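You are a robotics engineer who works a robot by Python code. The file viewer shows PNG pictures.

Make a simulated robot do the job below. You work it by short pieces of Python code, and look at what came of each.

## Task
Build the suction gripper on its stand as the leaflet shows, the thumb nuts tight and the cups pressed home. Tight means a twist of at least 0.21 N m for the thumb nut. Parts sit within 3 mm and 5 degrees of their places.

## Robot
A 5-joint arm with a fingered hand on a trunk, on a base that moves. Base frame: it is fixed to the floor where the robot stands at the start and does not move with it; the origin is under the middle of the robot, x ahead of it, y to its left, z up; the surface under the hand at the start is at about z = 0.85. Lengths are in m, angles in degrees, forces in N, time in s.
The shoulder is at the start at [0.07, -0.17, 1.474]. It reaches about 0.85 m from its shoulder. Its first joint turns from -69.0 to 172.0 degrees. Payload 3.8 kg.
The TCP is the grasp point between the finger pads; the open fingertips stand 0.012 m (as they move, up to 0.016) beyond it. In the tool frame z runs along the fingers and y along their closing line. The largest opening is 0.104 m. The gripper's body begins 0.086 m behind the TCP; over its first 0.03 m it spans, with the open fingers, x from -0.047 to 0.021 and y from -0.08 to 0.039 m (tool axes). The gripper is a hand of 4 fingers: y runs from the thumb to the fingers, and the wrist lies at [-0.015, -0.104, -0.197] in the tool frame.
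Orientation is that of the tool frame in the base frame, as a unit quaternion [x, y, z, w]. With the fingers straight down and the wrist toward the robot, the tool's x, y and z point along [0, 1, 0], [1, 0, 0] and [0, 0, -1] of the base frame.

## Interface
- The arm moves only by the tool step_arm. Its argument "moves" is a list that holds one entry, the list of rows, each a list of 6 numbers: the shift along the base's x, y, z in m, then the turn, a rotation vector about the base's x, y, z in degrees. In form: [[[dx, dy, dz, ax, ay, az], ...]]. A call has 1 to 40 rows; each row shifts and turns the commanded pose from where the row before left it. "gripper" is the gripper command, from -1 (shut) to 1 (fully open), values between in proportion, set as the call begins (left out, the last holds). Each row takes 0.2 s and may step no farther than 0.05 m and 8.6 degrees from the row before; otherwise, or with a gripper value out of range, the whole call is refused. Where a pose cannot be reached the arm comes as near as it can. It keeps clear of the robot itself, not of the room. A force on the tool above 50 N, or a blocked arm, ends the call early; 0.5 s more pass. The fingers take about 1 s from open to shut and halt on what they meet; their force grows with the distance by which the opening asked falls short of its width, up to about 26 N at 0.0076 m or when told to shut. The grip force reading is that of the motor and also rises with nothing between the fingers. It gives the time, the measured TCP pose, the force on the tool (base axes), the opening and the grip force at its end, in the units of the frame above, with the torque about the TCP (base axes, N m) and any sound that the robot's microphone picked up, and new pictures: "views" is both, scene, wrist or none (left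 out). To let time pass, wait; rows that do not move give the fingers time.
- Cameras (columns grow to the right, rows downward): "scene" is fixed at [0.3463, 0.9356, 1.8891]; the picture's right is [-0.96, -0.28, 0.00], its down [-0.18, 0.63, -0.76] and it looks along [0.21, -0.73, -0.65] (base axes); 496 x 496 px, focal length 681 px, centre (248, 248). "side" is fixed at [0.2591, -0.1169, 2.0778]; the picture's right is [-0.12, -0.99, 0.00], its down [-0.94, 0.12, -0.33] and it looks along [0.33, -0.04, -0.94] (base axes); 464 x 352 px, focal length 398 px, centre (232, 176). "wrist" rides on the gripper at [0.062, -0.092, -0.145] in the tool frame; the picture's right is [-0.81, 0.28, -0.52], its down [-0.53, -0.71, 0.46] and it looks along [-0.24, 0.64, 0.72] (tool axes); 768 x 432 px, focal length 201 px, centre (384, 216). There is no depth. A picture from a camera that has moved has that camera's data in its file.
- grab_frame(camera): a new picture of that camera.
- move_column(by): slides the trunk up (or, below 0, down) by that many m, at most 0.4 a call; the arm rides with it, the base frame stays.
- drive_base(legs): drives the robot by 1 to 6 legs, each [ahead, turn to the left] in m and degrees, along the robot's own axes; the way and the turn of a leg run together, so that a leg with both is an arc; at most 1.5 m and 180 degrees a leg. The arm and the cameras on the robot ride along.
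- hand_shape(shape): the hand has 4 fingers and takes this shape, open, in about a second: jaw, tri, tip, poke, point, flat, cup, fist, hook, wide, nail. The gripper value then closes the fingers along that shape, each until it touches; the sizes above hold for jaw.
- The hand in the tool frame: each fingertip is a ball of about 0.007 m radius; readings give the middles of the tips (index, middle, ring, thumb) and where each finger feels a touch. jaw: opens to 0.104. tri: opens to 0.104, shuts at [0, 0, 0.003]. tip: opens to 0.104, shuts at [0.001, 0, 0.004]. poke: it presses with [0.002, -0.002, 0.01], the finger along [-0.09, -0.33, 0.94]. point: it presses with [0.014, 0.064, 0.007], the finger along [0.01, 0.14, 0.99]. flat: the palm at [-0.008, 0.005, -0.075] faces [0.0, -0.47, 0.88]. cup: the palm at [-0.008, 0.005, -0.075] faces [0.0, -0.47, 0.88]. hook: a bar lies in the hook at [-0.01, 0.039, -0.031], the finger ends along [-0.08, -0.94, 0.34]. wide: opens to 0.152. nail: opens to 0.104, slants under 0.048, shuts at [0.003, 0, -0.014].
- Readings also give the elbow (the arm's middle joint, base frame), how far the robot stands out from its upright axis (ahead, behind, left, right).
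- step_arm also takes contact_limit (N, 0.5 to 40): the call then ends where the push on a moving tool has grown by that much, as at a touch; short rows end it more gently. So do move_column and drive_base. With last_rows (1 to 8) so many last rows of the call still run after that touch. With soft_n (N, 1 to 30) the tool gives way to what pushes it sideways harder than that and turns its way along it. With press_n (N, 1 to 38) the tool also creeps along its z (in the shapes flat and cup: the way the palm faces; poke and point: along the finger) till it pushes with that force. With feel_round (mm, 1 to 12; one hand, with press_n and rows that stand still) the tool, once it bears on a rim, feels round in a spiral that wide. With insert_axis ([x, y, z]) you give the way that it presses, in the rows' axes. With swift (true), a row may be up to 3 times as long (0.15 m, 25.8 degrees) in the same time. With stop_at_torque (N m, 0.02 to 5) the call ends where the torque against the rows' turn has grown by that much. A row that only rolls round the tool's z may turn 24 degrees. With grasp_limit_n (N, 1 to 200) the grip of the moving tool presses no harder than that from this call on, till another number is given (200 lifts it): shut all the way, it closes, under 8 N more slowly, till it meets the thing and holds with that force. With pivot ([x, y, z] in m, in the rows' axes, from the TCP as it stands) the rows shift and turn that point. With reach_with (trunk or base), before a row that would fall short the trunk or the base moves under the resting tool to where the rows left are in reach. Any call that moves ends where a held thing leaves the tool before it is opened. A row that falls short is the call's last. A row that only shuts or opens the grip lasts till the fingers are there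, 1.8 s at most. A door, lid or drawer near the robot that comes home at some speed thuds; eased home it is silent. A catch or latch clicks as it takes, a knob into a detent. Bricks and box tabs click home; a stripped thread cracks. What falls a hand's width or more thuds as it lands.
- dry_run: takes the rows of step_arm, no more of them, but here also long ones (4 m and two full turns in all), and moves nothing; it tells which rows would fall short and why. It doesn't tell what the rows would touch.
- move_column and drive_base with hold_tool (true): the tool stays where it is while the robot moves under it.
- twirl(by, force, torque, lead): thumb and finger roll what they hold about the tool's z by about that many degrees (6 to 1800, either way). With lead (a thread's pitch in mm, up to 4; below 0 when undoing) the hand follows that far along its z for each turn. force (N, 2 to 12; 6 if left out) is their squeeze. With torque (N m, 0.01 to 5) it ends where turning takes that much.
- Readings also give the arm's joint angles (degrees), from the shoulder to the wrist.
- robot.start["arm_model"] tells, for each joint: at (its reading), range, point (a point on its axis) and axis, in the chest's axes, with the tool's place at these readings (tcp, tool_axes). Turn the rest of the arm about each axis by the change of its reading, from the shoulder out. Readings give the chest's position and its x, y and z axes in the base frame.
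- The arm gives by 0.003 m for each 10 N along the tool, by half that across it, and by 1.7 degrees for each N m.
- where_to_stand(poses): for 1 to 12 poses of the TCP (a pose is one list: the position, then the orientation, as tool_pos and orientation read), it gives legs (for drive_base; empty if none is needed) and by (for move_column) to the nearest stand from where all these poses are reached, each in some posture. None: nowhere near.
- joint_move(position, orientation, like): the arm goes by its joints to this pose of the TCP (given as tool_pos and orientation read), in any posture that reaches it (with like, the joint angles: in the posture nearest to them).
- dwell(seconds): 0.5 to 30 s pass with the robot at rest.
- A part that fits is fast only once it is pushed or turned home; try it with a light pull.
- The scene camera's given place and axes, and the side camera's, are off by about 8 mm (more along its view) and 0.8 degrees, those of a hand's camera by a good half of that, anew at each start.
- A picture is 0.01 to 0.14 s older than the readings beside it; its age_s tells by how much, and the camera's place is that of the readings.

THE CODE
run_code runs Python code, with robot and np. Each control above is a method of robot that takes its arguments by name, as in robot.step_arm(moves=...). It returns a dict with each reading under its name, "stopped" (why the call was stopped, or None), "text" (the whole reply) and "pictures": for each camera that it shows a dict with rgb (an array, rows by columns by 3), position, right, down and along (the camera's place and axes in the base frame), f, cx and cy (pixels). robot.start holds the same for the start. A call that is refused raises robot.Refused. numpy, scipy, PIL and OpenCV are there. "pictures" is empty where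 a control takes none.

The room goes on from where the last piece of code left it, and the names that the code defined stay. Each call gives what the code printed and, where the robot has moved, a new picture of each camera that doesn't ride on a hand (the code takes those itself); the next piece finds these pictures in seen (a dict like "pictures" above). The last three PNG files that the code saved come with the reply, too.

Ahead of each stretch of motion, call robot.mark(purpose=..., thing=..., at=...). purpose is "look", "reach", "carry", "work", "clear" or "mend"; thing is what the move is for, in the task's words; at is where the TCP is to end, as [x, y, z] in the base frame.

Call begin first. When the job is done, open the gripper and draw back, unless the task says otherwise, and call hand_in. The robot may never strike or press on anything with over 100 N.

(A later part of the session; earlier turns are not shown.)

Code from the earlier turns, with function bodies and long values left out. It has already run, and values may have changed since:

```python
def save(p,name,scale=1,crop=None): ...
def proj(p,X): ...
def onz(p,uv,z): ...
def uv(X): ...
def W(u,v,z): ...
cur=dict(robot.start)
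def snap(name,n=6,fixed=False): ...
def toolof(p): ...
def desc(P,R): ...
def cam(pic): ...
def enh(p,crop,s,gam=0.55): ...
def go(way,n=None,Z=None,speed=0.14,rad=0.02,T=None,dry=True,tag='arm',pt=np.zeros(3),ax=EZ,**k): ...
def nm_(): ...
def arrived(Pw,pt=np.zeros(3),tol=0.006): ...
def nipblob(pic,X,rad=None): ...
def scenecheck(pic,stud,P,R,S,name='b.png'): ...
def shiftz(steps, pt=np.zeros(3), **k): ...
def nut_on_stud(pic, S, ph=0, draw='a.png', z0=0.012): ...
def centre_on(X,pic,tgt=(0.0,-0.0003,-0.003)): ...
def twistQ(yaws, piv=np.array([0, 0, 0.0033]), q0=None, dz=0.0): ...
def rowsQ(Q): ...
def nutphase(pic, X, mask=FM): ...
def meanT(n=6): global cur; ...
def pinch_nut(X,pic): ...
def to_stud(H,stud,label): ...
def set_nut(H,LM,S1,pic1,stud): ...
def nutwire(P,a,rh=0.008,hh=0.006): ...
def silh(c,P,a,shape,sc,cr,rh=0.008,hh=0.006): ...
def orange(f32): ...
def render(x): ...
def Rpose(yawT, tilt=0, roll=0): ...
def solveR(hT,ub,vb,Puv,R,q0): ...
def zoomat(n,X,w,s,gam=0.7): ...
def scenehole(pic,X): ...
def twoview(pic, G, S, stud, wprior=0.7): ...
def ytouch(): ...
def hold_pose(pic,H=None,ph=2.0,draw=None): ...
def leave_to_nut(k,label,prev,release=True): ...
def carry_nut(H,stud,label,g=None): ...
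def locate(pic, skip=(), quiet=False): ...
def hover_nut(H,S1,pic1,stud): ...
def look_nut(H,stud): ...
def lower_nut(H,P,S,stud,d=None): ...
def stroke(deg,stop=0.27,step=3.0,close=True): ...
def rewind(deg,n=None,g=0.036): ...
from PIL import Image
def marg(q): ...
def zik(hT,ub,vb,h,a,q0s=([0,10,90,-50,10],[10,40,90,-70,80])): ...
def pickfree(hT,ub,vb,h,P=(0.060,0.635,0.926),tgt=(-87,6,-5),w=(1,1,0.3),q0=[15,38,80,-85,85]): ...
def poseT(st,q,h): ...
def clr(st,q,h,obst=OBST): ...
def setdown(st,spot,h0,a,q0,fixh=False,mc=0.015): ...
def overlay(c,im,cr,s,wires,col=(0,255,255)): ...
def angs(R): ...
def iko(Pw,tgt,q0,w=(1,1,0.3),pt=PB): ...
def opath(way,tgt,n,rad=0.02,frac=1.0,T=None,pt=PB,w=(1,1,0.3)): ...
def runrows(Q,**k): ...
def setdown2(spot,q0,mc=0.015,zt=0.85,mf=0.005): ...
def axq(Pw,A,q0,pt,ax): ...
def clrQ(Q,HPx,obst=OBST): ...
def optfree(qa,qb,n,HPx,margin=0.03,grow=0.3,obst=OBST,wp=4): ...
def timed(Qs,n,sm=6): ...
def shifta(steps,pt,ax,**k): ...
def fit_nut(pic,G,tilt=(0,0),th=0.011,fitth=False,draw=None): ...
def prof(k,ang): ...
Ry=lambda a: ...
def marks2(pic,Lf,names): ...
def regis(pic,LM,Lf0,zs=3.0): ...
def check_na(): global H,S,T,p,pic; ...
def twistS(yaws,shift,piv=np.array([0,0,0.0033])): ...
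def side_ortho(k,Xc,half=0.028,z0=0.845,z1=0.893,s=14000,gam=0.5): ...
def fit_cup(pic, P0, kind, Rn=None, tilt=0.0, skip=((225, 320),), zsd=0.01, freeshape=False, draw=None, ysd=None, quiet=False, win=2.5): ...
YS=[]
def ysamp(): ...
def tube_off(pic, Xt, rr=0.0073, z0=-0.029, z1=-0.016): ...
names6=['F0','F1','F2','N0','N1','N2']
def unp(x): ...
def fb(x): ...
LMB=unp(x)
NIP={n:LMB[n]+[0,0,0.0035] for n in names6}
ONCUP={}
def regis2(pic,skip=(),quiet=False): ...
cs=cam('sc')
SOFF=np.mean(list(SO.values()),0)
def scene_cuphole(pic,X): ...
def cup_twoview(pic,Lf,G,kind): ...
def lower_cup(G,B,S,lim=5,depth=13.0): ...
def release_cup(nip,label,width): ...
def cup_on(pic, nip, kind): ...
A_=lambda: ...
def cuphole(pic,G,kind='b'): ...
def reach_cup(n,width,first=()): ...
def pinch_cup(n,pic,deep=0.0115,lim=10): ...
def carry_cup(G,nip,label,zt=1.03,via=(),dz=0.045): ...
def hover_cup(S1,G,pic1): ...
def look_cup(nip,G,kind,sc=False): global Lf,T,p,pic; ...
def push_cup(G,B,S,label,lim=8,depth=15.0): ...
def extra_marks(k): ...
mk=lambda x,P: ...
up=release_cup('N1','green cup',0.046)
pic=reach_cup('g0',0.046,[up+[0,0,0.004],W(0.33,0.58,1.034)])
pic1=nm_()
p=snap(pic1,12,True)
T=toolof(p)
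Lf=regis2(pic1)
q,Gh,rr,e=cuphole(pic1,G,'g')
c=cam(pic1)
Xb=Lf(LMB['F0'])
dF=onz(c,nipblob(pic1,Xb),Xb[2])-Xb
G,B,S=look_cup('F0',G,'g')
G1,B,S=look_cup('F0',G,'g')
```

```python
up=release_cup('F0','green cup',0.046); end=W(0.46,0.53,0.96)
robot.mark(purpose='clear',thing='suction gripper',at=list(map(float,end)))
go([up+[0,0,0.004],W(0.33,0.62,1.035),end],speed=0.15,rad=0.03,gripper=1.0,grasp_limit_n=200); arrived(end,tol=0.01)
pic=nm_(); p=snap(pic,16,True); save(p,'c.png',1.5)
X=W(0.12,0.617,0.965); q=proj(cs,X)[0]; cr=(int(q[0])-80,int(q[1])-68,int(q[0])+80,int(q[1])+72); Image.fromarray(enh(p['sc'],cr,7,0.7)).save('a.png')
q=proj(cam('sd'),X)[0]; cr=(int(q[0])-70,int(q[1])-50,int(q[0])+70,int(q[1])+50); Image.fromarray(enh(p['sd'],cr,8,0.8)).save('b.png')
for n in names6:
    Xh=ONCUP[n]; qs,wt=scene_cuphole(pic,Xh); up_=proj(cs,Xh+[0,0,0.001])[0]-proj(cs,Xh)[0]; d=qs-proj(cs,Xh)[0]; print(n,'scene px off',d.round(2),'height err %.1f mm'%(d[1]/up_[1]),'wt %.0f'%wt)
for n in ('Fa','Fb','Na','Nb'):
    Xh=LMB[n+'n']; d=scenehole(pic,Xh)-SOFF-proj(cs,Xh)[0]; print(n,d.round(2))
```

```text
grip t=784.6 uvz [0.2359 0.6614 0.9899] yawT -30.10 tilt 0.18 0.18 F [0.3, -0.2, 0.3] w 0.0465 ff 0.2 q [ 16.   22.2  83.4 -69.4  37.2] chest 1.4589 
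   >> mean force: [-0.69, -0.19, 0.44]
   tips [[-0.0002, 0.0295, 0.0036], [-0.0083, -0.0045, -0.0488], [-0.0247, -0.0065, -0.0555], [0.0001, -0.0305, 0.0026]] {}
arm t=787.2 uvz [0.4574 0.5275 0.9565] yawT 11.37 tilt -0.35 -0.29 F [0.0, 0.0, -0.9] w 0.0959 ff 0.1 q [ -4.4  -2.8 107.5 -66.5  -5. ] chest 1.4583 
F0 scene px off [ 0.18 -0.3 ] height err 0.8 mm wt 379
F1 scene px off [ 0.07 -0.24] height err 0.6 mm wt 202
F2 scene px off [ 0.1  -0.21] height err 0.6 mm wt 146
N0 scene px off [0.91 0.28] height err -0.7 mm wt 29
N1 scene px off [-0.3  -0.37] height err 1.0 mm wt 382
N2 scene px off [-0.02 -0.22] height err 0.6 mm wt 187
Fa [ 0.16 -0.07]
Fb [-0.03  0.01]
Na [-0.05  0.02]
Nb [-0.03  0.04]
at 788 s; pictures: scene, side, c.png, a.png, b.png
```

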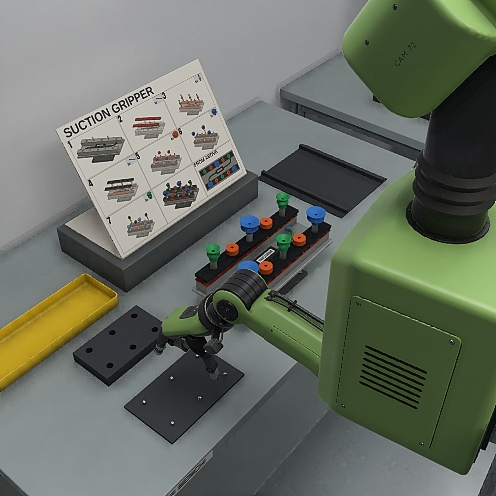

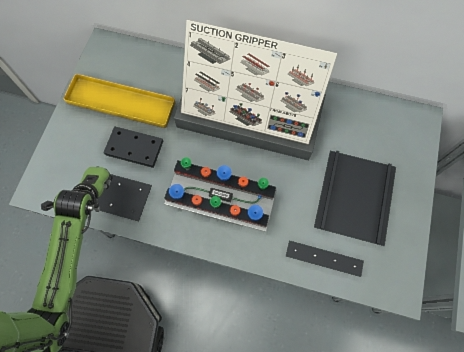

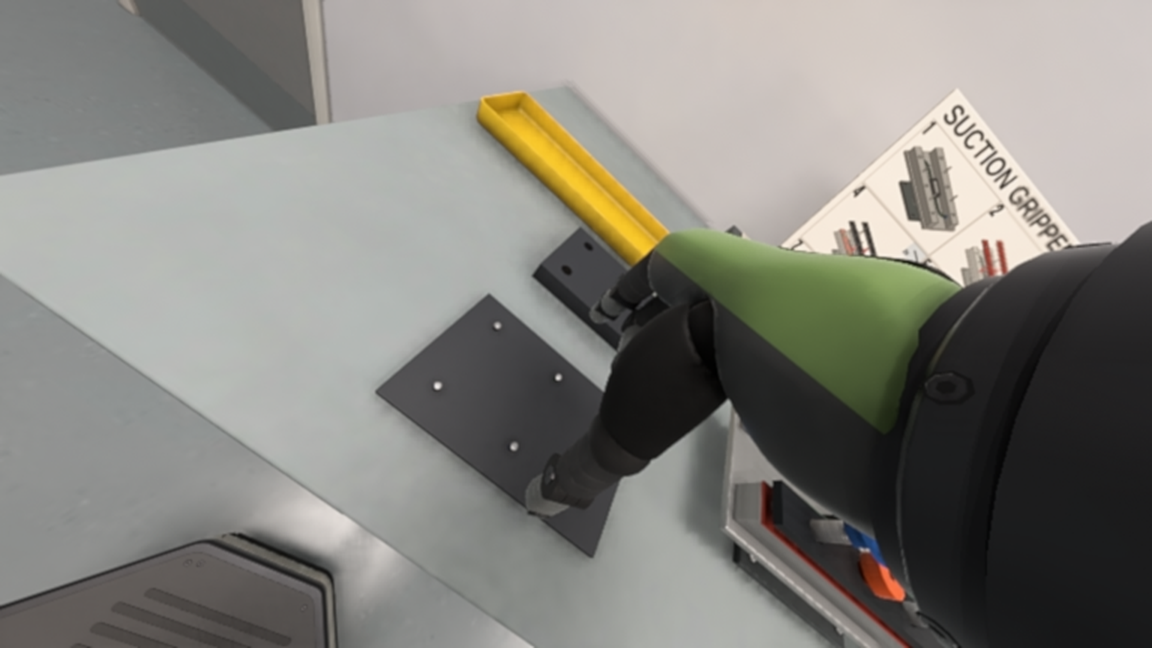

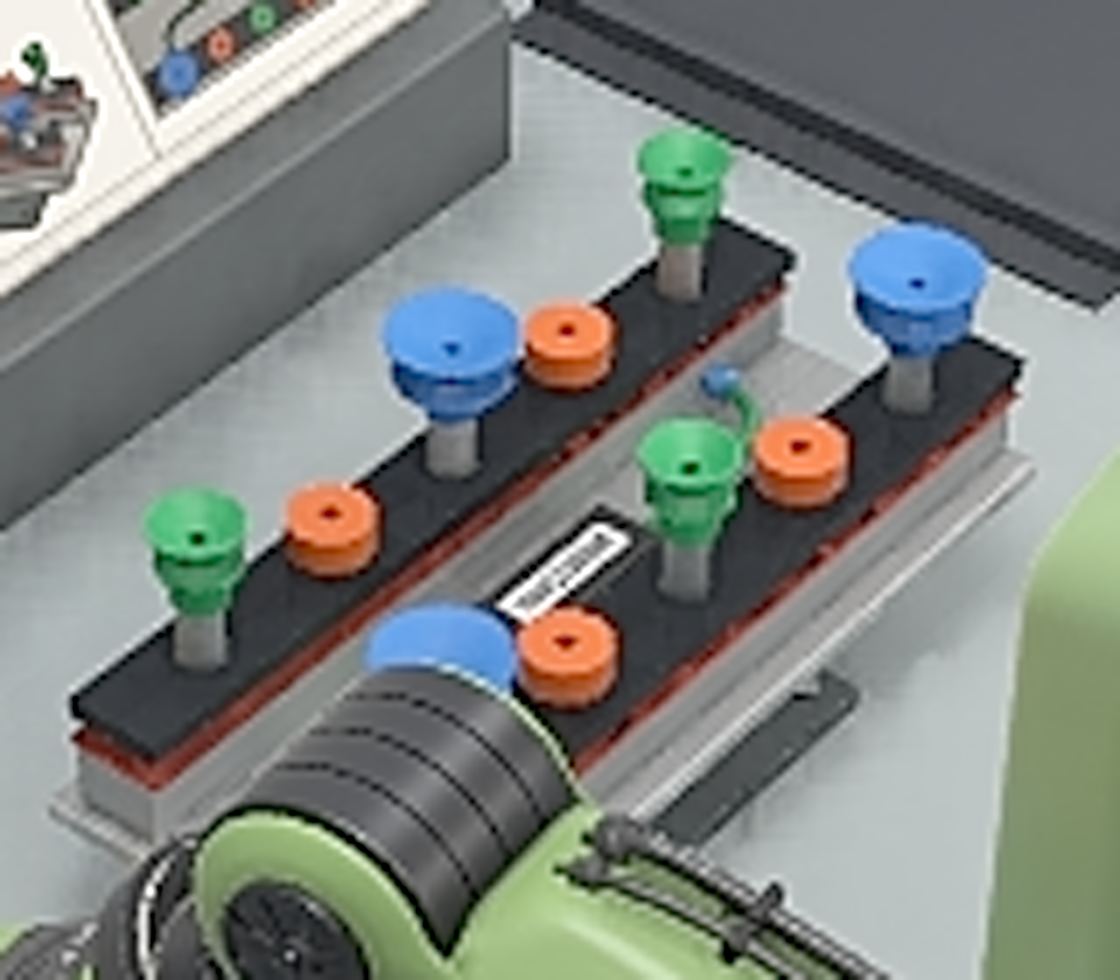

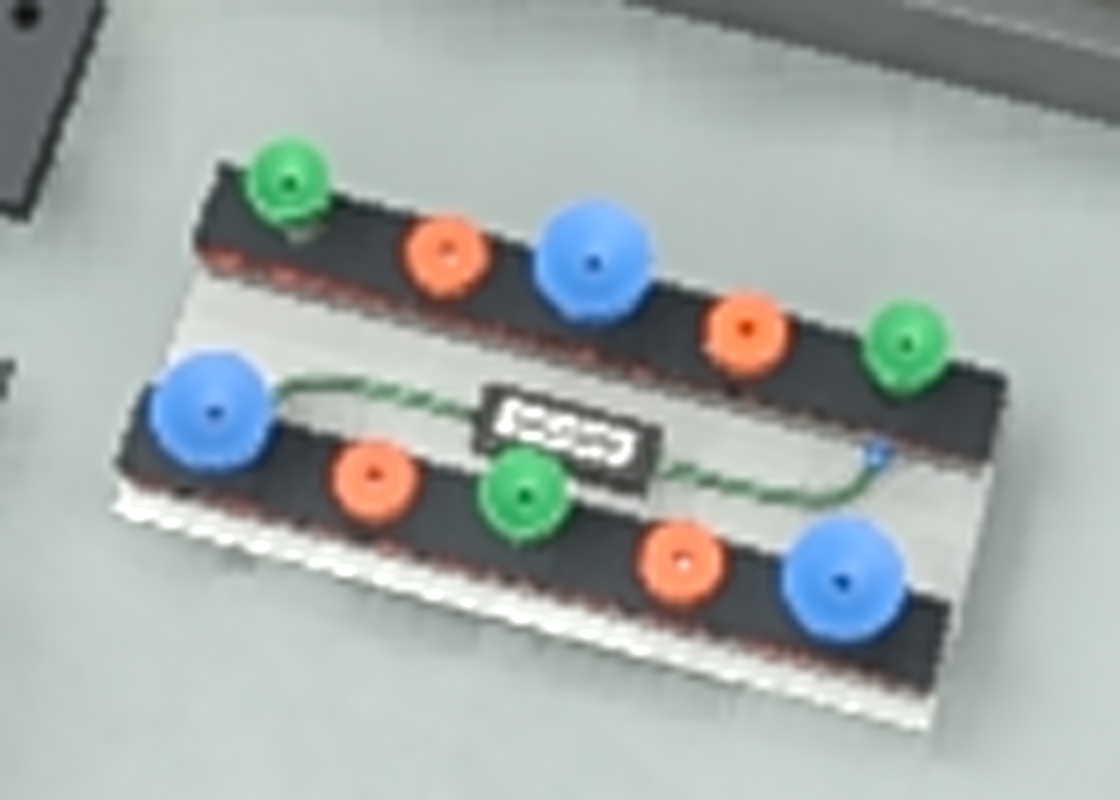

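```python
for k in ('p164','p169','p174','p176'):
    for n in ('N0','N2'):
        try:
            Xh=ONCUP[n]; qs,wt=scene_cuphole(k,Xh); up_=proj(cs,Xh+[0,0,0.001])[0]-proj(cs,Xh)[0]; d=qs-proj(cs,Xh)[0]; print(k,n,d.round(2),'height err %.1f mm'%(d[1]/up_[1]),'wt %.0f'%wt)
        except Exception as e: print(k,n,e)
print(cur['gripper_width'], cur['ft_force'])
```

```text
p164 N0 [ 1.57 -0.39] height err 1.0 mm wt 100
p164 N2 [ 0.   -0.21] height err 0.6 mm wt 193
p169 N0 [-0.01 -0.3 ] height err 0.8 mm wt 346
p169 N2 [-0.   -0.21] height err 0.6 mm wt 193
p174 N0 [-0.01 -0.3 ] height err 0.8 mm wt 344
p174 N2 [-0.02 -0.22] height err 0.6 mm wt 188
p176 N0 [ 0.02 -0.31] height err 0.8 mm wt 213
p176 N2 [-1.14  2.01] height err -5.4 mm wt 273
0.0959 [0.0, 0.0, -0.9]
at 788 s; pictures: none, as the robot has not moved
```

Request:
hand_in()

```text
Handed in.
```

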